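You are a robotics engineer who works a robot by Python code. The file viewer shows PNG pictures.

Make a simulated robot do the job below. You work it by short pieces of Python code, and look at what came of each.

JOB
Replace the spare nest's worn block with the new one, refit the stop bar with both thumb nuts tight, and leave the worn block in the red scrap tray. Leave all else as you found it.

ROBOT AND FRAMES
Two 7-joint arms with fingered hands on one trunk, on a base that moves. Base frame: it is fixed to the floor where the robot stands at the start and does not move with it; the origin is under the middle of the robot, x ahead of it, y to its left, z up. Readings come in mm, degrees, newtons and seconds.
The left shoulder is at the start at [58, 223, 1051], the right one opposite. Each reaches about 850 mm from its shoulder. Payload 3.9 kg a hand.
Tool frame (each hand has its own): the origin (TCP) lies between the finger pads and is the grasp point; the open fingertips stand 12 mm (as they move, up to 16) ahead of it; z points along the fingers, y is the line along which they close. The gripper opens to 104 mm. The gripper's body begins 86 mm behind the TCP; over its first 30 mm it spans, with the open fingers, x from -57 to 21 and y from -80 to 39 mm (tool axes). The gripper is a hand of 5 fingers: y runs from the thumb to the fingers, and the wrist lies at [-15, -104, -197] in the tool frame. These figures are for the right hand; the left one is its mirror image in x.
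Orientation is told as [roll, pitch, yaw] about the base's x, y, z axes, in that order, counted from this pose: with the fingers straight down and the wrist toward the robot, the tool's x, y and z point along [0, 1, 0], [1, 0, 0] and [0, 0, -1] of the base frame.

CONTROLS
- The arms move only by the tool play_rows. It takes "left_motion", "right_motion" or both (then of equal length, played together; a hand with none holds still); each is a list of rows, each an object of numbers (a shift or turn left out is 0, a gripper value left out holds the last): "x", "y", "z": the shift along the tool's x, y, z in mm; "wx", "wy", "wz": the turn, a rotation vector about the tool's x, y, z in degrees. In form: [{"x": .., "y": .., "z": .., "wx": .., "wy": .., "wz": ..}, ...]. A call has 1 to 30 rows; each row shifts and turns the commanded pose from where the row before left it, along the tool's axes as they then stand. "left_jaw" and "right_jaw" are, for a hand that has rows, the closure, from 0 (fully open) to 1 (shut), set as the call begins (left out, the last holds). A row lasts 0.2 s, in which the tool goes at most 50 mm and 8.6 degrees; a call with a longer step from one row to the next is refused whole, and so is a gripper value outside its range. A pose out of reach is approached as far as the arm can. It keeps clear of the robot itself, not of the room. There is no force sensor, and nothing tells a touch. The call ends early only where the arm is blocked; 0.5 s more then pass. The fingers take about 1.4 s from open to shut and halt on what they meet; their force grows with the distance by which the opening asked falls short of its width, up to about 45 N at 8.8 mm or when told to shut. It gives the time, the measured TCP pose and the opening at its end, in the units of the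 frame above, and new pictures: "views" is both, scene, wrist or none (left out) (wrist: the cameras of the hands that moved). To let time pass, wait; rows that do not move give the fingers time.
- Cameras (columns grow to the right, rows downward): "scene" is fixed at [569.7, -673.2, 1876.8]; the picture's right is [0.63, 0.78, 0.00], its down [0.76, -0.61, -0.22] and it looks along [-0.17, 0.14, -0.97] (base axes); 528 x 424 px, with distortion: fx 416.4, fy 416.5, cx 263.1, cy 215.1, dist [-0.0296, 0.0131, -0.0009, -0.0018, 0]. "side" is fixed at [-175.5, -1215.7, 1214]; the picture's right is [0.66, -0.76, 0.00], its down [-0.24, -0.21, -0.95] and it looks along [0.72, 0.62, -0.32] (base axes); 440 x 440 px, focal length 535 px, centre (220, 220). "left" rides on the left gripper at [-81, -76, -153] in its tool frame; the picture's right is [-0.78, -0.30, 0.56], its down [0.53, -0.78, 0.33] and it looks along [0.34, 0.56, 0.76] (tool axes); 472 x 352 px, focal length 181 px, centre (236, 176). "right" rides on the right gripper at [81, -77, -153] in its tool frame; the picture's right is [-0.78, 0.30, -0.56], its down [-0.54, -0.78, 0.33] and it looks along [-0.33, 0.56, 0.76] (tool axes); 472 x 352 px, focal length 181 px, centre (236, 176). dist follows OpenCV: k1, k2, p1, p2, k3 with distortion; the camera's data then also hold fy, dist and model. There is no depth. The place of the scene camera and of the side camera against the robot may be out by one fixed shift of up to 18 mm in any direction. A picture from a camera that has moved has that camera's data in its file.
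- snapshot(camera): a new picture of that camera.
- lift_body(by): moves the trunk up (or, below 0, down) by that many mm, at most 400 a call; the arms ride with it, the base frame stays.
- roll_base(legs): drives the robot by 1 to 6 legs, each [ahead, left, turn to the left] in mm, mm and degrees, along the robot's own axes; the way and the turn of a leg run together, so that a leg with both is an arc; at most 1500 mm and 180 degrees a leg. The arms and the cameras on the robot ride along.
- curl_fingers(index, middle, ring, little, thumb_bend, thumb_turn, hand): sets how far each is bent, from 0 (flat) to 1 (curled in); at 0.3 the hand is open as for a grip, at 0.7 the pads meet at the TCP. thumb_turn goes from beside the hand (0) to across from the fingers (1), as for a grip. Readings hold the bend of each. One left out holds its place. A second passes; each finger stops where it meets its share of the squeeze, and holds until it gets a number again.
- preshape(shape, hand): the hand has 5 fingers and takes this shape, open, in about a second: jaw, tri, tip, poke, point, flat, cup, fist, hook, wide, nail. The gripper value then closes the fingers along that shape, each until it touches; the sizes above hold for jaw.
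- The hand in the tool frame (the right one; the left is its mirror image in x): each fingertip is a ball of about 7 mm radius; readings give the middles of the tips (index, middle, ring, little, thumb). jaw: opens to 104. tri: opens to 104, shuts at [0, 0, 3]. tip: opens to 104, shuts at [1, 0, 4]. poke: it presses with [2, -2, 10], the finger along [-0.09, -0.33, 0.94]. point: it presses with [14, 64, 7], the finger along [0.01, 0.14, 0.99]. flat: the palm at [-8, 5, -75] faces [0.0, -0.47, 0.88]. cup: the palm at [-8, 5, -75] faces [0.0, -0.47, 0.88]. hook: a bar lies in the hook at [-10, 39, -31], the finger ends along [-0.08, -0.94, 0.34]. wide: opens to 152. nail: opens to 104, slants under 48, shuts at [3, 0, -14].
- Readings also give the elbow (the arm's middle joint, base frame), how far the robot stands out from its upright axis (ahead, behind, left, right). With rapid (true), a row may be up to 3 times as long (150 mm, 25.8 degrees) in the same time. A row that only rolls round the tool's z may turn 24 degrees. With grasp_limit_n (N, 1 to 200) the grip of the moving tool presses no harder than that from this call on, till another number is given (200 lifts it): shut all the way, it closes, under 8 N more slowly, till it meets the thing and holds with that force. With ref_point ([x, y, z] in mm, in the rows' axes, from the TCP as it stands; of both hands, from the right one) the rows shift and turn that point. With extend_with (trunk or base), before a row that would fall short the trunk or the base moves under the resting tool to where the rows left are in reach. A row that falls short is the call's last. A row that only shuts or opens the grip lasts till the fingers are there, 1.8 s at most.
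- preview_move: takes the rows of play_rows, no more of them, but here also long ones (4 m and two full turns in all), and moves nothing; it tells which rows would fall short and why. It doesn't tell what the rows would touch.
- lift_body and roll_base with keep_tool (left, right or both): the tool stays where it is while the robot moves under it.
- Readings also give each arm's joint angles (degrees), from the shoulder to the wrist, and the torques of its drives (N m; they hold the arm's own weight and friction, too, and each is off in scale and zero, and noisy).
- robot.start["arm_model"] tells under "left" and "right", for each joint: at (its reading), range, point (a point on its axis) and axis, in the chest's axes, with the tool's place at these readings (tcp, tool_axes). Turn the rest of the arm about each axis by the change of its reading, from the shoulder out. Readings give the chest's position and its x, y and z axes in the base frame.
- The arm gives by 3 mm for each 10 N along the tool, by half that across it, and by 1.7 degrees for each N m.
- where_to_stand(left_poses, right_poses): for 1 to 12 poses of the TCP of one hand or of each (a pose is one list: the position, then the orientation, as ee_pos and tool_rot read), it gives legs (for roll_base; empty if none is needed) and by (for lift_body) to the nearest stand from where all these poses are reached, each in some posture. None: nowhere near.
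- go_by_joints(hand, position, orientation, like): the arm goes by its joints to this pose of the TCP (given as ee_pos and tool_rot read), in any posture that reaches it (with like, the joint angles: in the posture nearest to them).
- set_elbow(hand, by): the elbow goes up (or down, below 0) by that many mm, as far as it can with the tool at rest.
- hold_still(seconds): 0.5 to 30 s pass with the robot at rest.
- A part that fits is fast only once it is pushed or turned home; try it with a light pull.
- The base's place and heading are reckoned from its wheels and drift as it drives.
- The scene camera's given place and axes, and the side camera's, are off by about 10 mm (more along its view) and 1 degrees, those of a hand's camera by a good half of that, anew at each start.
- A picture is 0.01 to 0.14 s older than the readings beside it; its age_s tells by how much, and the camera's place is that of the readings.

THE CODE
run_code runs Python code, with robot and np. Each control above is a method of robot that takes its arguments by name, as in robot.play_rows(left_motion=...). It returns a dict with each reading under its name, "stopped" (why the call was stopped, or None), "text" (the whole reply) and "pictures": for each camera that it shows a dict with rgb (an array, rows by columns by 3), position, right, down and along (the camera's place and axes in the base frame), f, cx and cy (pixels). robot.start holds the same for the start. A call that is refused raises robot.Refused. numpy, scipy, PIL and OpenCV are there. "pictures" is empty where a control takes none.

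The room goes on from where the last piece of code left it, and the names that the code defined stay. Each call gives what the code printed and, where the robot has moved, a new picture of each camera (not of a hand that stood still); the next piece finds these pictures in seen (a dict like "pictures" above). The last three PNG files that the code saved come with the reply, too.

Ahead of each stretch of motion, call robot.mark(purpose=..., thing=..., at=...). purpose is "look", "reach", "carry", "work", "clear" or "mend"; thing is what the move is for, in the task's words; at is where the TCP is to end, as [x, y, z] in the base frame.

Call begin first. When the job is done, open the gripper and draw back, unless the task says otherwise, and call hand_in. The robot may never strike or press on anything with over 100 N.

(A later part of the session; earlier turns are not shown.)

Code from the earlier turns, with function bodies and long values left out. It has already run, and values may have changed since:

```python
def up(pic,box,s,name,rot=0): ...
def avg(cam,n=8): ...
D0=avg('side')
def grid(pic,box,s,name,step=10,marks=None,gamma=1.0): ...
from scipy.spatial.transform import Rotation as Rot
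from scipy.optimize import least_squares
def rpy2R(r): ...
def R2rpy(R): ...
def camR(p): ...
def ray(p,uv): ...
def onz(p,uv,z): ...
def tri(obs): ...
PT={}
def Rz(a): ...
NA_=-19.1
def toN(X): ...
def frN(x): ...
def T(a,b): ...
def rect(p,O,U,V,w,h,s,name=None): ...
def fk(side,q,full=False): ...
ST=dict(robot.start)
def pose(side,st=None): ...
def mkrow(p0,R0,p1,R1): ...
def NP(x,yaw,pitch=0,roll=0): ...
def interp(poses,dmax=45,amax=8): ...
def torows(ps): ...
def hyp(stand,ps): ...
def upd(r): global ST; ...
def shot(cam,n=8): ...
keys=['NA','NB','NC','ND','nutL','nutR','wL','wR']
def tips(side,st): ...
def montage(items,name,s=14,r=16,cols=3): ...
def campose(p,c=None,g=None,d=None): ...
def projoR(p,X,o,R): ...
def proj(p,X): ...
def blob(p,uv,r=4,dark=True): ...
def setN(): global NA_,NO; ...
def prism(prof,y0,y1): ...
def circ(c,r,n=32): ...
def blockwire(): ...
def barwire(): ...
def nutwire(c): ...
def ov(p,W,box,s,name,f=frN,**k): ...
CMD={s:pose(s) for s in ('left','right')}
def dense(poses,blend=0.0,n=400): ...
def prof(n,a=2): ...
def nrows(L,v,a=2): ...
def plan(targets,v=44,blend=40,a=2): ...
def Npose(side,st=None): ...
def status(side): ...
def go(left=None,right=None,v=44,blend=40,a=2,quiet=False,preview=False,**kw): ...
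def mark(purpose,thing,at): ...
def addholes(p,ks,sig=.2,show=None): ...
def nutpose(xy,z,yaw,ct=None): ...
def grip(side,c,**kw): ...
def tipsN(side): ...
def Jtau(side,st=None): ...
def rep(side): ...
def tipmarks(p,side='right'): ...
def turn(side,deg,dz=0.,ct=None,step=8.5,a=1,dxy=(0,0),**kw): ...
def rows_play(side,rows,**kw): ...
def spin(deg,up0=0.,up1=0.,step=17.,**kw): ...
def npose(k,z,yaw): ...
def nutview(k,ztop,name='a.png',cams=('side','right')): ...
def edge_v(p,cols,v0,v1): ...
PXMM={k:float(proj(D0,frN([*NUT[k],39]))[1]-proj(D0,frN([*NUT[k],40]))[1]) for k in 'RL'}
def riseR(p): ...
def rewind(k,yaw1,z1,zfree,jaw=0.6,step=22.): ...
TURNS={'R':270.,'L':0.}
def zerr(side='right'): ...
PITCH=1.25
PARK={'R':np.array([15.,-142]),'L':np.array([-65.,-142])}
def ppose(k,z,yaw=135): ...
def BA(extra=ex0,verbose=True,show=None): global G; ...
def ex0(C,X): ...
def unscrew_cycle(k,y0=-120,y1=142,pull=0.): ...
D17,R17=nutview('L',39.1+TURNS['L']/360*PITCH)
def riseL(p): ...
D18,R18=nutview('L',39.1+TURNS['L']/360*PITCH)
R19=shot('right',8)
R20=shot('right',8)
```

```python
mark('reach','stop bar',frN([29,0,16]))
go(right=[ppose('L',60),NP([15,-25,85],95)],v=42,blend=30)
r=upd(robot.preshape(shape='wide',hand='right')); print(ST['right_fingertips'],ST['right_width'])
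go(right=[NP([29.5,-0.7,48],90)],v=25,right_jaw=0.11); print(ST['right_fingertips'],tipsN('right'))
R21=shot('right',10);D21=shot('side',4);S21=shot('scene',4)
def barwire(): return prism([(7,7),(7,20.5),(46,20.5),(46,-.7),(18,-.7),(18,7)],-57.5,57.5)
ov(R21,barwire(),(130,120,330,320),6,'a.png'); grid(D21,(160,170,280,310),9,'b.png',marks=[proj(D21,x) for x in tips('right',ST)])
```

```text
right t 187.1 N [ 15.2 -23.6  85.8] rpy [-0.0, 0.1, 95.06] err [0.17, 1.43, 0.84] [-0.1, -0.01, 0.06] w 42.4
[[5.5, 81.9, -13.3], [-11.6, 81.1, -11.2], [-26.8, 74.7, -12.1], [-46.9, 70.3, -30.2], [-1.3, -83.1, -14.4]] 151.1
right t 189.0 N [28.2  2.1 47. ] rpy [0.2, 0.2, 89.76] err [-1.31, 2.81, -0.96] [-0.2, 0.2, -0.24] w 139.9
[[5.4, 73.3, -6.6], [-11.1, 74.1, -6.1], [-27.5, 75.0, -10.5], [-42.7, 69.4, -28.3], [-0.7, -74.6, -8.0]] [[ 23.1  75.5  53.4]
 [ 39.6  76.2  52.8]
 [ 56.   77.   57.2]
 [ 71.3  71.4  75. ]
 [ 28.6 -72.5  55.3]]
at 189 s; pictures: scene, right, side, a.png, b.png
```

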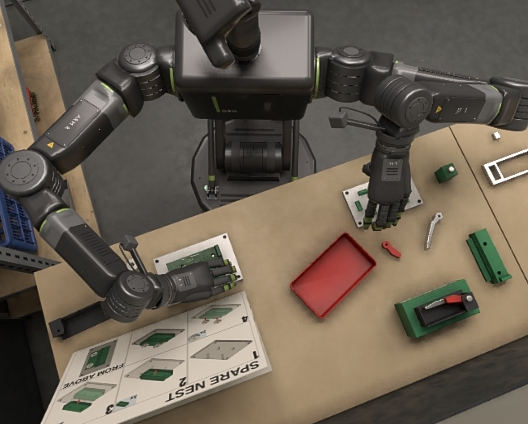

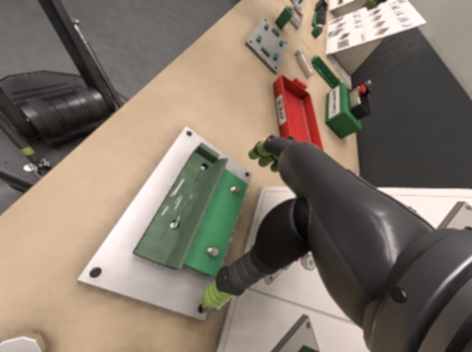

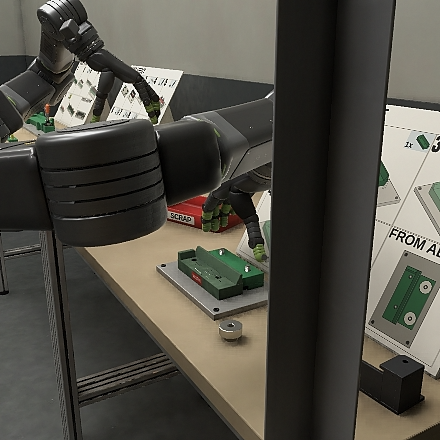

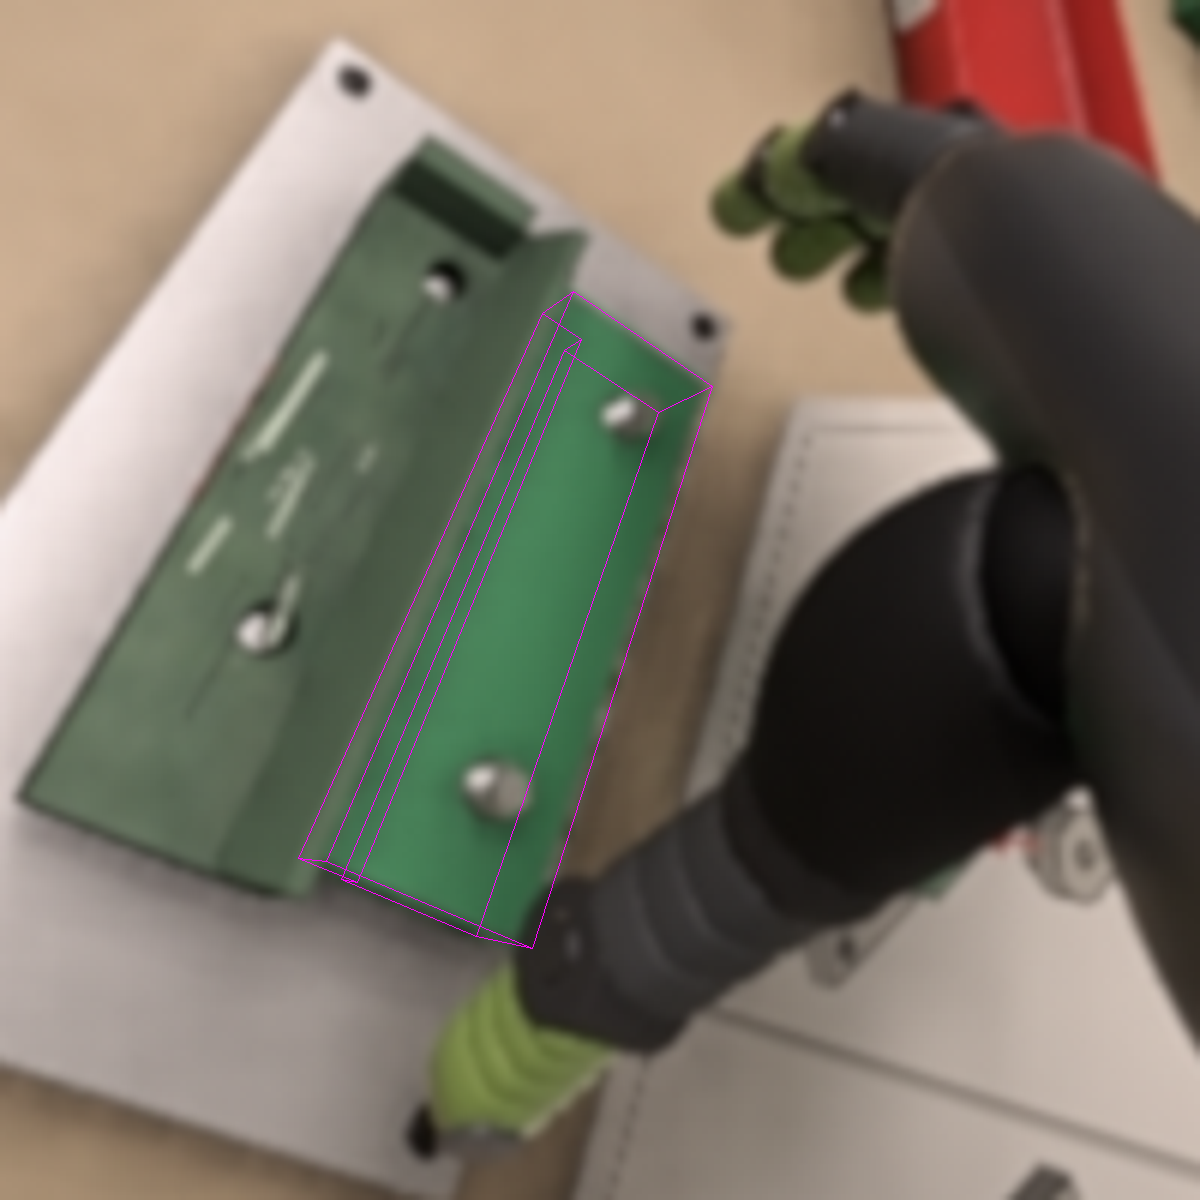

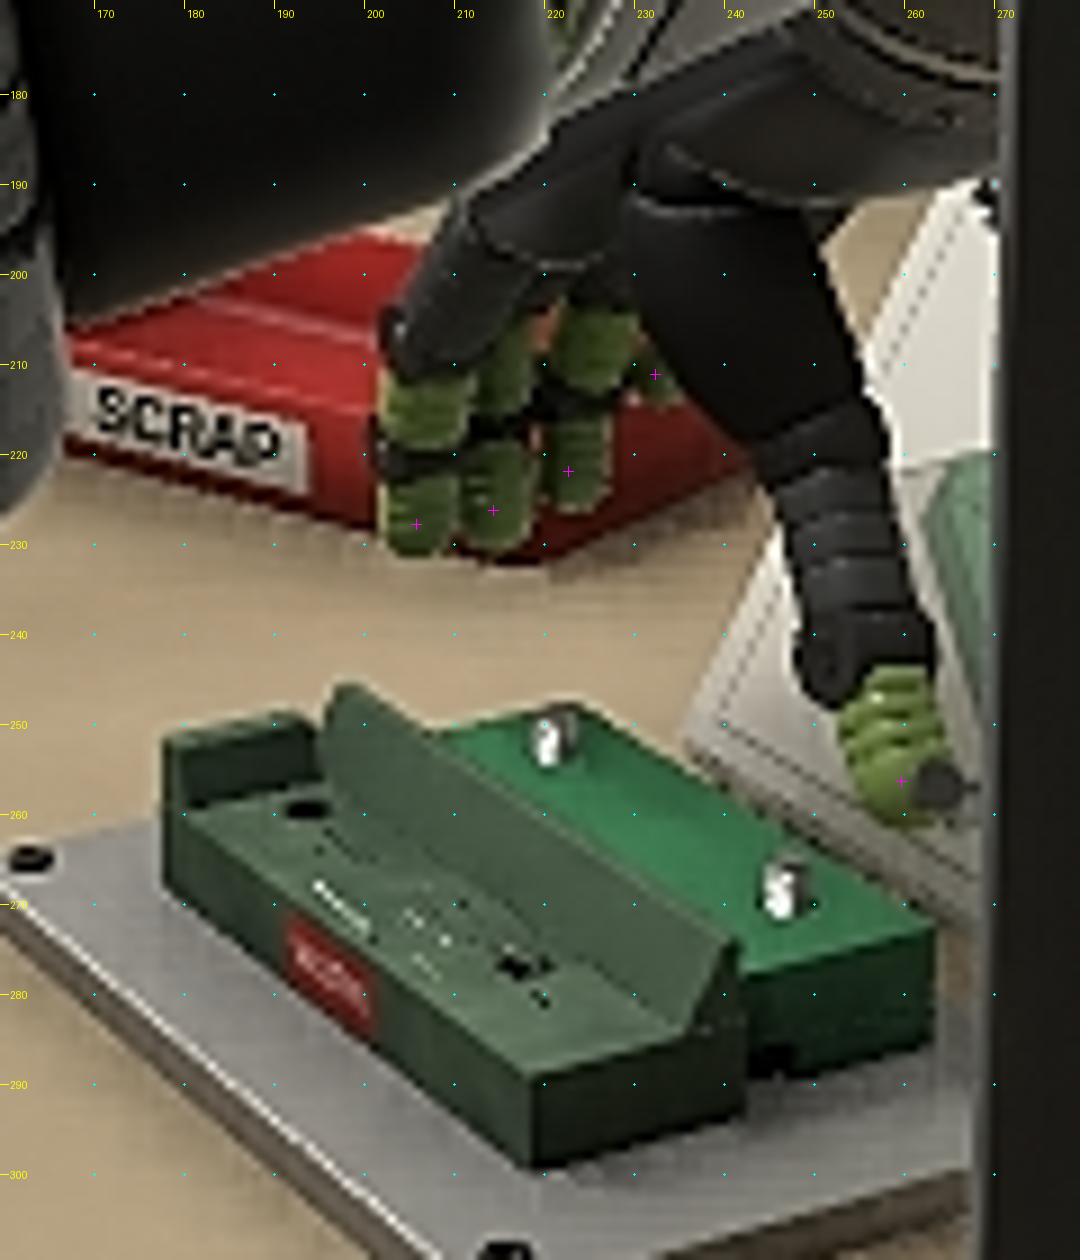

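```python
def pnp(p,ks,sig=(.8,.2)):
    "pose correction of one hand picture from the plate's holes; returns true TCP pose"
    obs=[]
    for k in ks:
        uv=proj(p,PT[k]); o,R=campose(p); z=((PT[k]-o)@R)[2]
        r_=max(3,4.2*p['f']/z*np.sqrt(1+((uv[0]-p['cx'])**2+(uv[1]-p['cy'])**2)/p['f']**2)+1.5)
        obs.append(blob(p,blob(p,uv,r_+1),r_))
    obs=np.array(obs); X=np.array([PT[k] for k in ks]); tp,tR=pose(p['cam'],p['st']); lev=tp-np.array(p['position'])
    f=lambda d: np.r_[((projoR(p,X,*campose(p,d=d))-obs)/.15).ravel(),(d[:3]+np.cross(np.radians(d[3:]),lev))/sig[0],d[3:]/sig[1]]
    s=least_squares(f,np.zeros(6),loss='soft_l1',f_scale=2); d=s.x; p['d']=d
    p['tcp']=(tp+d[:3]+np.cross(np.radians(d[3:]),lev),Rot.from_rotvec(np.radians(d[3:])).as_matrix()@tR)
    print('pnp N',toN(p['tcp'][0]).round(2).tolist(),R2rpy(Rz(-NA_)@p['tcp'][1]).round(2).tolist(),'res',(s.fun[:2*len(ks)]*.15).round(2).tolist())
    return p['tcp']
pnp(R21,['NA','NB','NC'])
BARP=NP([28.4,-2.0,13.5],90.1)
go(right=[BARP],v=18,a=1); print(tipsN('right'))
grip('right',0.35,grasp_limit_n=25); print(ST['right_fingertips'],tipsN('right'),ST['right_joint torques'])
R22=shot('right',10);D22=shot('side',4)
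ov(R22,barwire(),(130,100,350,320),6,'a.png'); grid(D22,(160,190,280,310),9,'b.png',marks=[proj(D22,x) for x in tips('right',ST)])
```

```text
pnp N [29.48, 2.45, 46.85] [0.23, 0.21, 89.82] res [0.03, -0.04, -0.06, 0.04, 0.03, 0.02]
right t 189.8 N [28.9 -1.6 13.1] rpy [0.2, 0.1, 89.66] err [0.47, 0.42, -0.36] [-0.1, 0.2, -0.44] w 136.0
[[ 23.2  72.6  20.2]
 [ 40.4  72.5  19.1]
 [ 56.9  73.3  23.4]
 [ 72.6  68.6  41.8]
 [ 29.1 -76.2  21.3]]
right t 191.2 N [27.3 -1.2 17.2] rpy [-0.0, 0.4, 89.76] err [-1.06, 0.83, 3.74] [-0.4, 0.0, -0.34] w 108.8
[[5.7, 65.8, -0.9], [-11.6, 64.2, 1.1], [-27.1, 57.3, -0.1], [-43.3, 55.3, -18.3], [-0.3, -62.8, -0.8]] [[ 21.9  64.7  17.7]
 [ 39.2  63.   15.7]
 [ 54.7  56.   16.9]
 [ 70.9  54.1  35.2]
 [ 27.4 -64.   18.5]] [12.84, -1.46, 5.34, -0.47, 0.67, 0.19, 0.05]
at 191 s; pictures: scene, right, side, a.png, b.png
```

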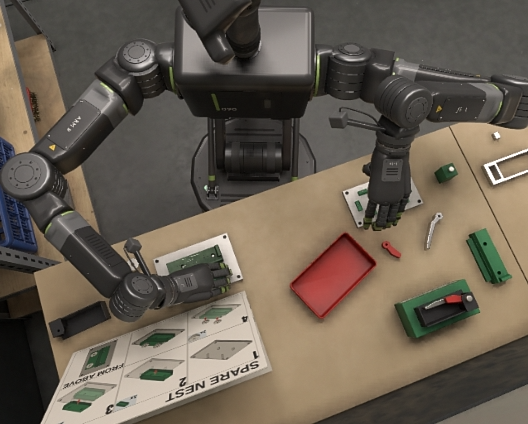

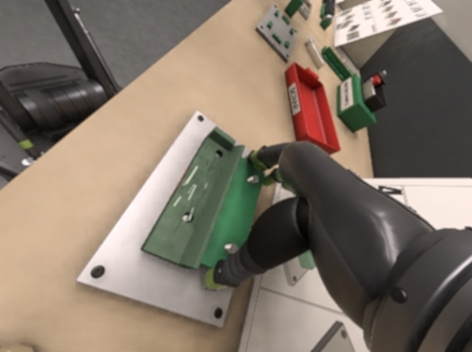

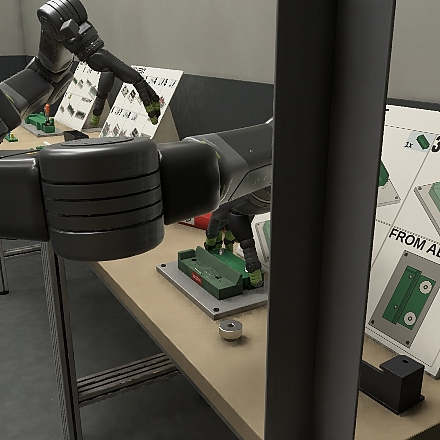

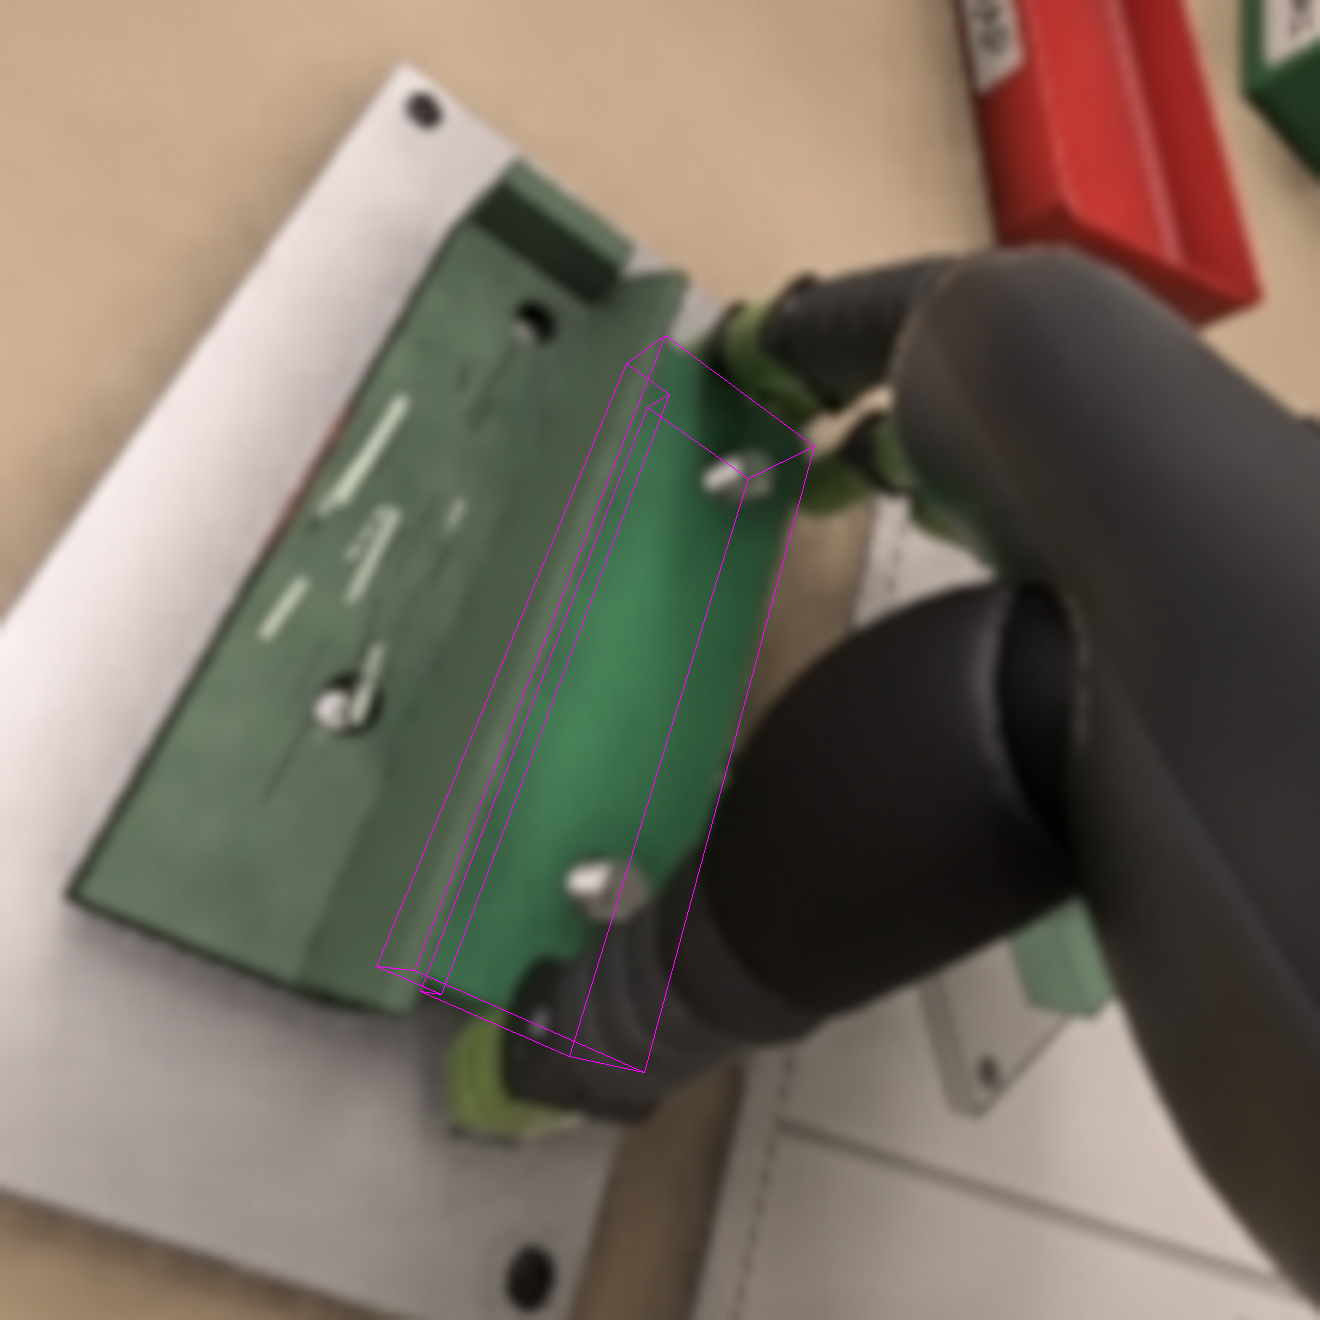

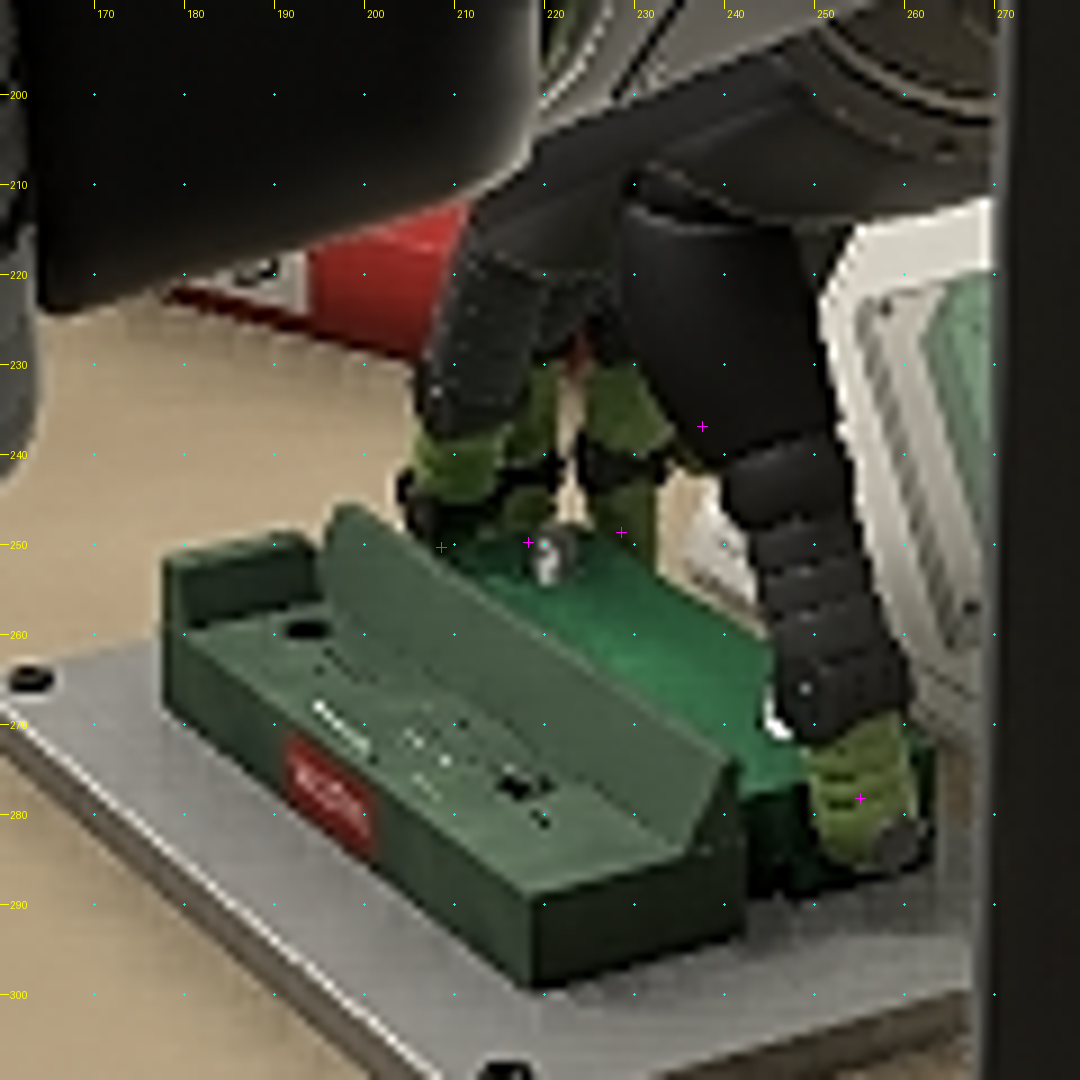

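```python
pnp(R22,['NA','NC','ND'])
go(right=[NP([28.6,-2.0,9.5],90.1)],v=2,a=1,right_jaw=0.22,grasp_limit_n=25); print(tipsN('right'))
grip('right',0.35); print(ST['right_fingertips'],tipsN('right'),ST['right_joint torques'])
R23=shot('right',10);D23=shot('side',4); pnp(R23,['NA','NC','ND'])
ov(R23,barwire(),(130,100,350,320),6,'a.png'); grid(D23,(160,190,280,310),9,'b.png',marks=[proj(D23,x) for x in tips('right',ST)])
```

```text
pnp N [27.1, -1.08, 18.05] [-0.03, 0.48, 89.79] res [-0.04, -0.03, 0.0, -0.03, 0.03, 0.05]
right t 193.1 N [27.3 -0.4 10.5] rpy [0.1, 0.0, 89.76] err [-1.31, 1.56, 1.04] [0.0, 0.1, -0.34] w 120.3
[[ 22.   66.7  12.5]
 [ 38.6  66.4  11.7]
 [ 55.   66.7  14.3]
 [ 70.1  63.1  33.8]
 [ 27.  -66.9  13.5]]
right t 193.9 N [27.8 -1.2 10.1] rpy [0.1, 0.0, 89.76] err [-0.82, 0.78, 0.64] [0.0, 0.1, -0.34] w 117.2
[[5.8, 66.5, -2.0], [-10.9, 65.6, 0.2], [-26.6, 62.3, -0.5], [-43.7, 59.2, -20.2], [-0.5, -59.5, 0.2]] [[ 22.3  65.3  12.2]
 [ 39.   64.3   9.9]
 [ 54.6  61.   10.6]
 [ 71.8  57.8  30.3]
 [ 28.  -60.7   9.9]] [13.91, -0.89, 7.18, -0.33, 0.98, 0.43, 0.01]
pnp N [28.36, -0.16, 10.99] [0.06, 0.05, 89.8] res [-0.06, -0.05, 0.04, -0.04, 0.02, 0.07]
at 194 s; pictures: scene, right, side, a.png, b.png
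```

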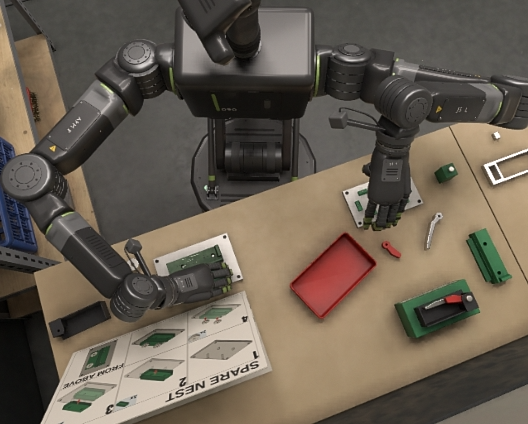

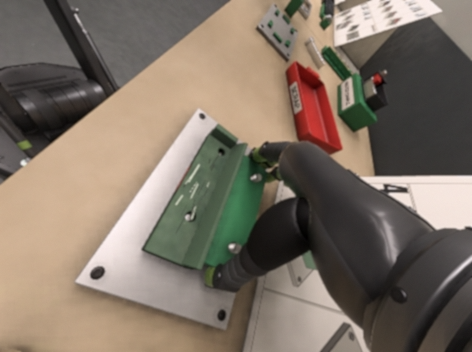

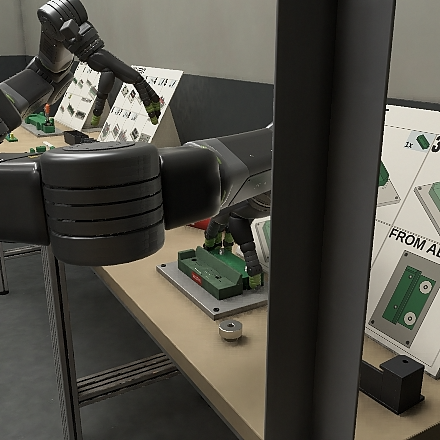

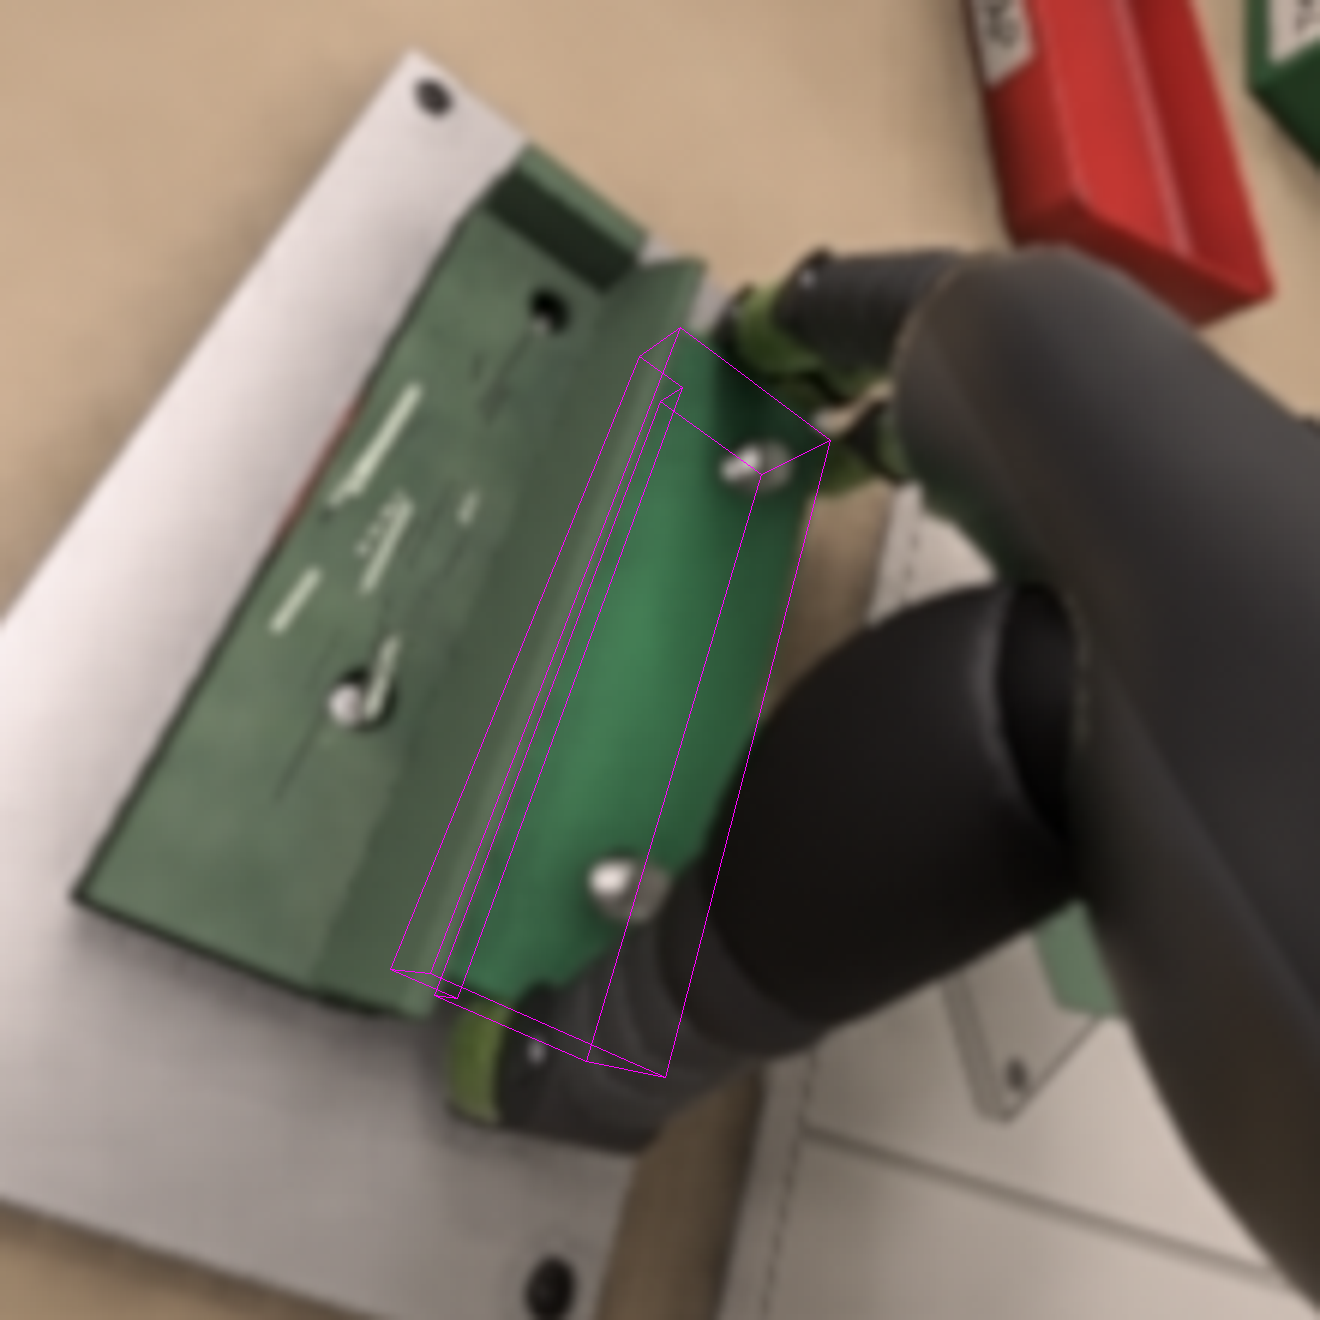

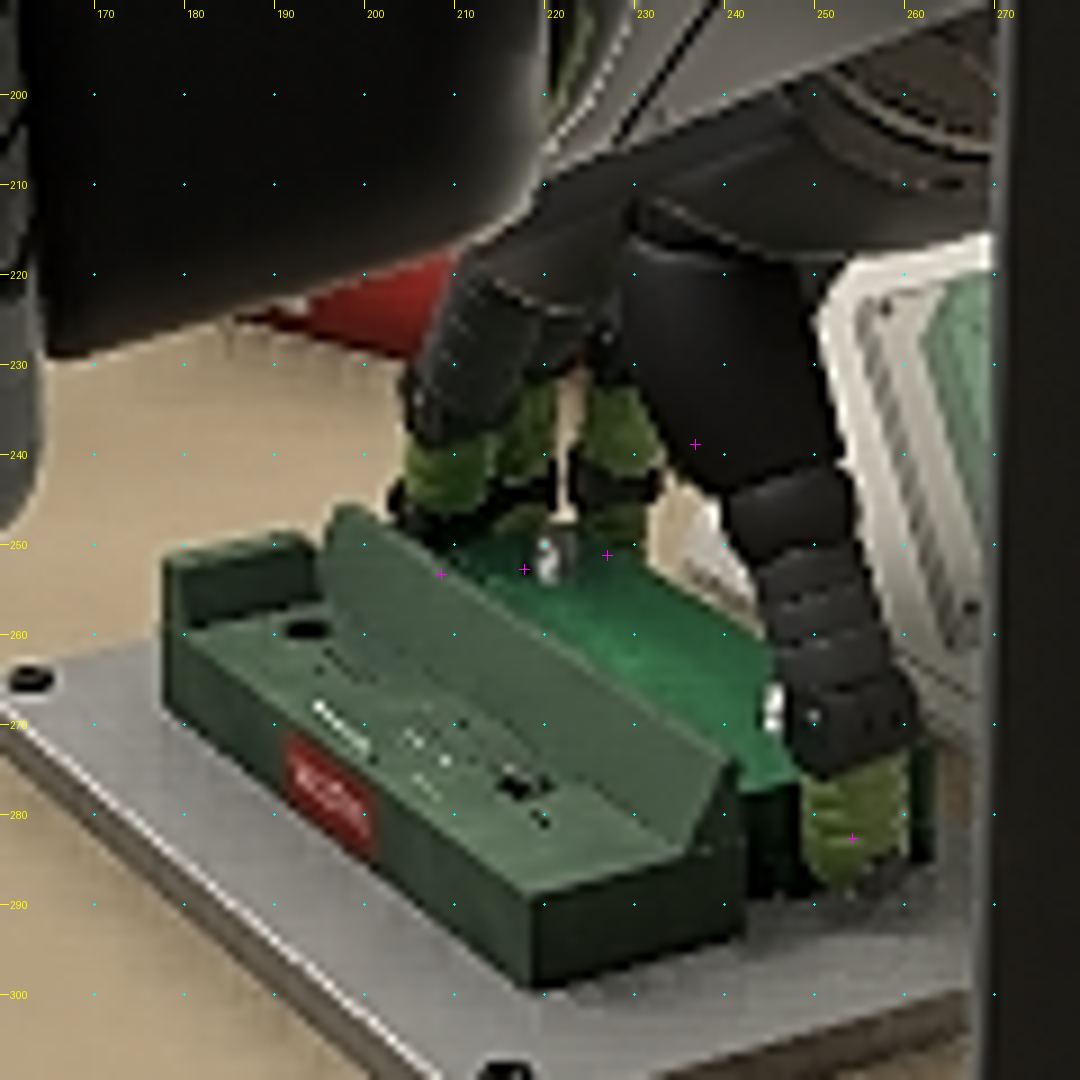

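```python
BARP=CMD['right']
mark('carry','stop bar',frN([28.6,-2,52]))
go(right=[NP([28.8,-2.0,50],90.1)],v=8,a=2); print(ST['right_fingertips'],ST['right_joint torques'])
R24=shot('right',12);D24=shot('side',4); pnp(R24,['NA','NC','ND'])
def inhand(p,ref,W):
    "wire W (nest frame) as it would lie if it rode with the hand since picture ref"
    (p0,R0),(p1,R1)=ref['tcp'],p['tcp']
    return [toN((frN(w)-p0)@R0@R1.T+p1) for w in W]
Wb=inhand(R24,R23,barwire()+[circ([30.3,y,20.5],4.5) for y in (-38,38)])
ov(R24,Wb,(130,100,350,320),6,'a.png'); ov(D24,Wb,(160,190,280,310),9,'b.png')
```

```text
right t 196.0 N [27.1 -0.4 50.3] rpy [0.2, -0.1, 89.86] err [-1.73, 1.59, 0.34] [0.1, 0.2, -0.24] w 113.0
[[5.7, 67.5, -2.4], [-10.9, 65.8, 0.9], [-27.5, 60.0, -0.3], [-44.2, 57.3, -19.3], [0.4, -61.0, 0.8]] [15.63, 0.13, 7.54, -0.81, 0.74, 0.39, 0.05]
pnp N [28.21, -0.13, 51.02] [0.15, -0.08, 89.93] res [0.01, -0.01, -0.01, 0.0, 0.04, 0.0]
at 196 s; pictures: scene, right, side, a.png, b.png
```

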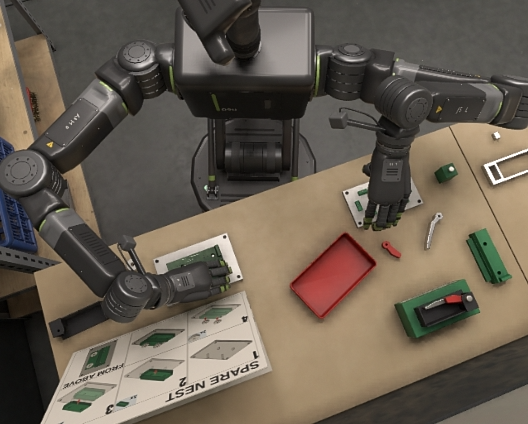

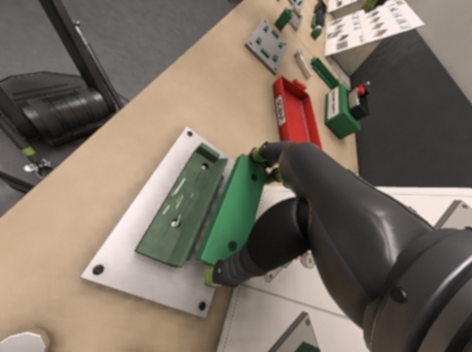

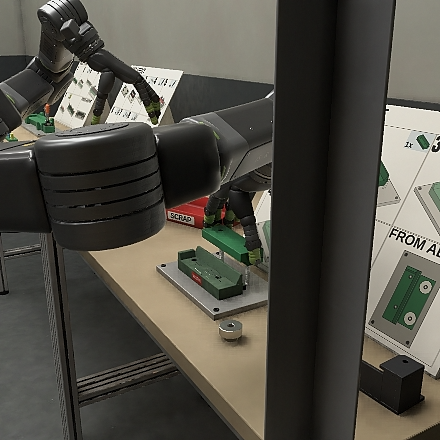

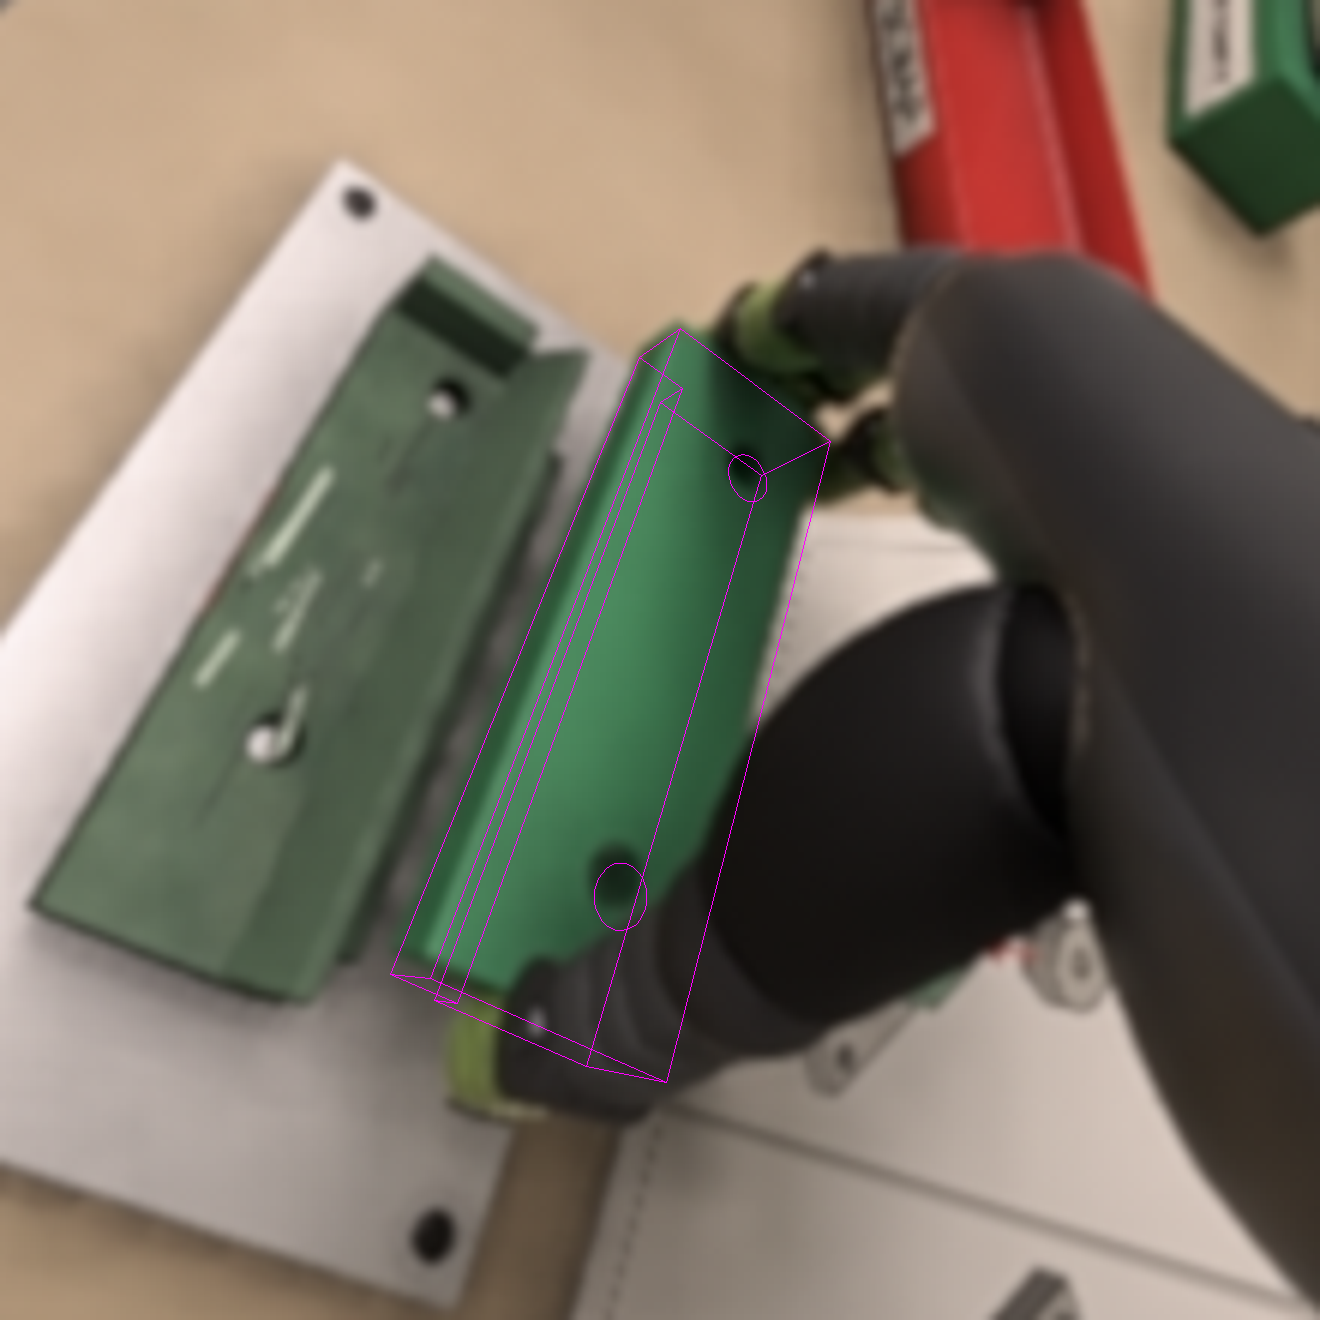

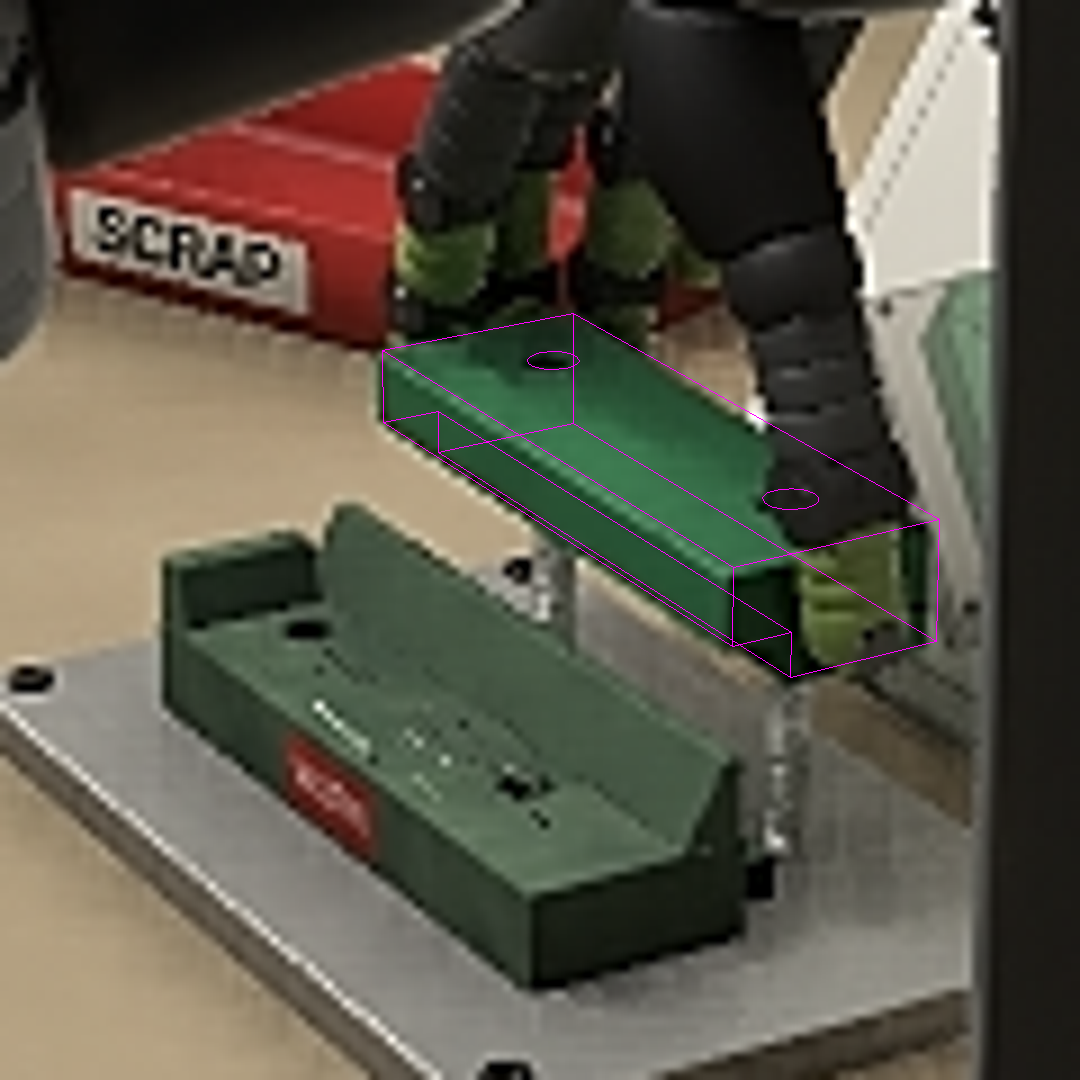

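```python
PITCHG=-6
def BP(x,y,z,yaw=0,dp=0,dr=0): return NP([x,y,z],yaw,pitch=PITCHG+dp,roll=dr)
Rt=[NP([28,-20,72],90),NP([15,-200,72],90)]
Lt=[NP([-10,200,150],-10,pitch=-3),BP(-15.8,1,85),BP(-15.8,1,55)]
go(left=Lt,right=Rt,preview=True)
print(toN(PT['n1']),toN(PT['n2']))
r=robot.preview_move(left_motion=torows([CMD['left'],BP(126,300,90,22),BP(216,676,70,-90),BP(216,676,6,-90),BP(216,676,90,-90),BP(60,330,120,-45)])); print(r['text'][:300])
```

```text
12 ['every row is in reach']
[185.  675.4   5.5] [260.1 674.7   5.5]
every row is in reach
left fingertips at the last pose, as now bent (base frame): [[558.0, -487.0, 983.0], [574.0, -481.0, 982.0], [590.0, -474.0, 986.0], [601.0, -463.0, 1005.0], [514.0, -380.0, 972.0]]
at 196 s; pictures: scene, side
```

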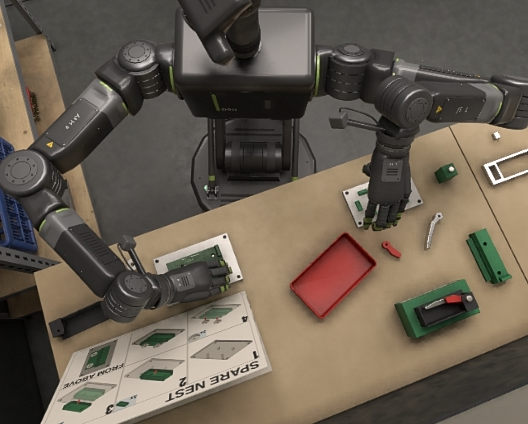

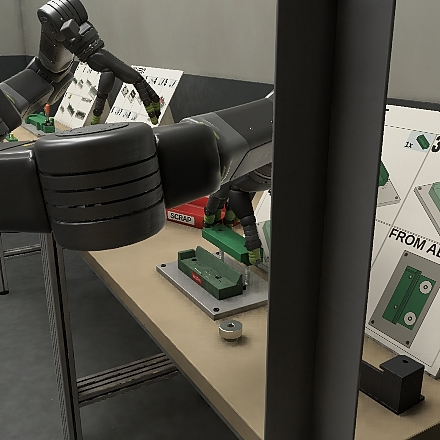

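```python
mark('reach','worn block',BP(-15.8,1,17.2)[0])
upd(robot.preshape(shape='tri',hand='left'))
go(left=Lt,right=Rt,left_jaw=0.45,blend=45,v=44)
print(ST['left_fingertips'],tipsN('left'),toN(ST['left_elbow']),toN(ST['right_elbow']),ST['left_joint angles'])
L25=shot('left',12);R25=shot('right',12);D25=shot('side',4);S25=shot('scene',4)
def blockwire():
    return prism([(-35,-.7),(-35,17),(-5,17),(2.5,30),(4.7,30),(4.7,-.7)],-64.7,65)+prism([(-35,17),(-35,27),(-8,27),(-8,17)],57,65)+[circ([-15.2,45.1,17],4.2),circ([-15.2,-29.7,17],4.2)]+prism([(4.7,5.5),(17,5.5),(17,-.7),(4.7,-.7)],-55,55)
ov(L25,blockwire(),(150,110,380,330),6,'a.png'); grid(R25,(170,40,330,190),8,'b.png',marks=[proj(R25,PT[k]) for k in keys[:4]])
```

```text
left t 200.6 N [-15.4   1.2  52.7] rpy [0.0, -6.1, -0.24] err [0.36, 0.18, -2.26] [-0.0, -0.1, -0.24] w 56.8
right t 200.6 N [  13.  -198.2   71.4] rpy [0.2, -0.2, 89.86] err [-2.02, 1.82, -0.56] [0.2, 0.2, -0.14] w 112.6
[[-8.5, 35.4, 3.8], [8.7, 36.4, 4.0], [24.7, -7.6, -55.1], [35.1, -8.3, -62.5], [0.0, -35.9, 2.7]] [[ 20.1  -7.5  52.7]
 [ 21.2   9.7  52.6]
 [-28.7  25.9 106.7]
 [-30.2  36.3 114. ]
 [-50.9   1.3  46.2]] [ -6.4 283.3 296.3] [-268.6 -242.6  232.8] [118.9, -9.2, -97.8, 93.6, 71.7, -100.9, 120.6]
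at 201 s; pictures: scene, right, left, side, a.png, b.png
```

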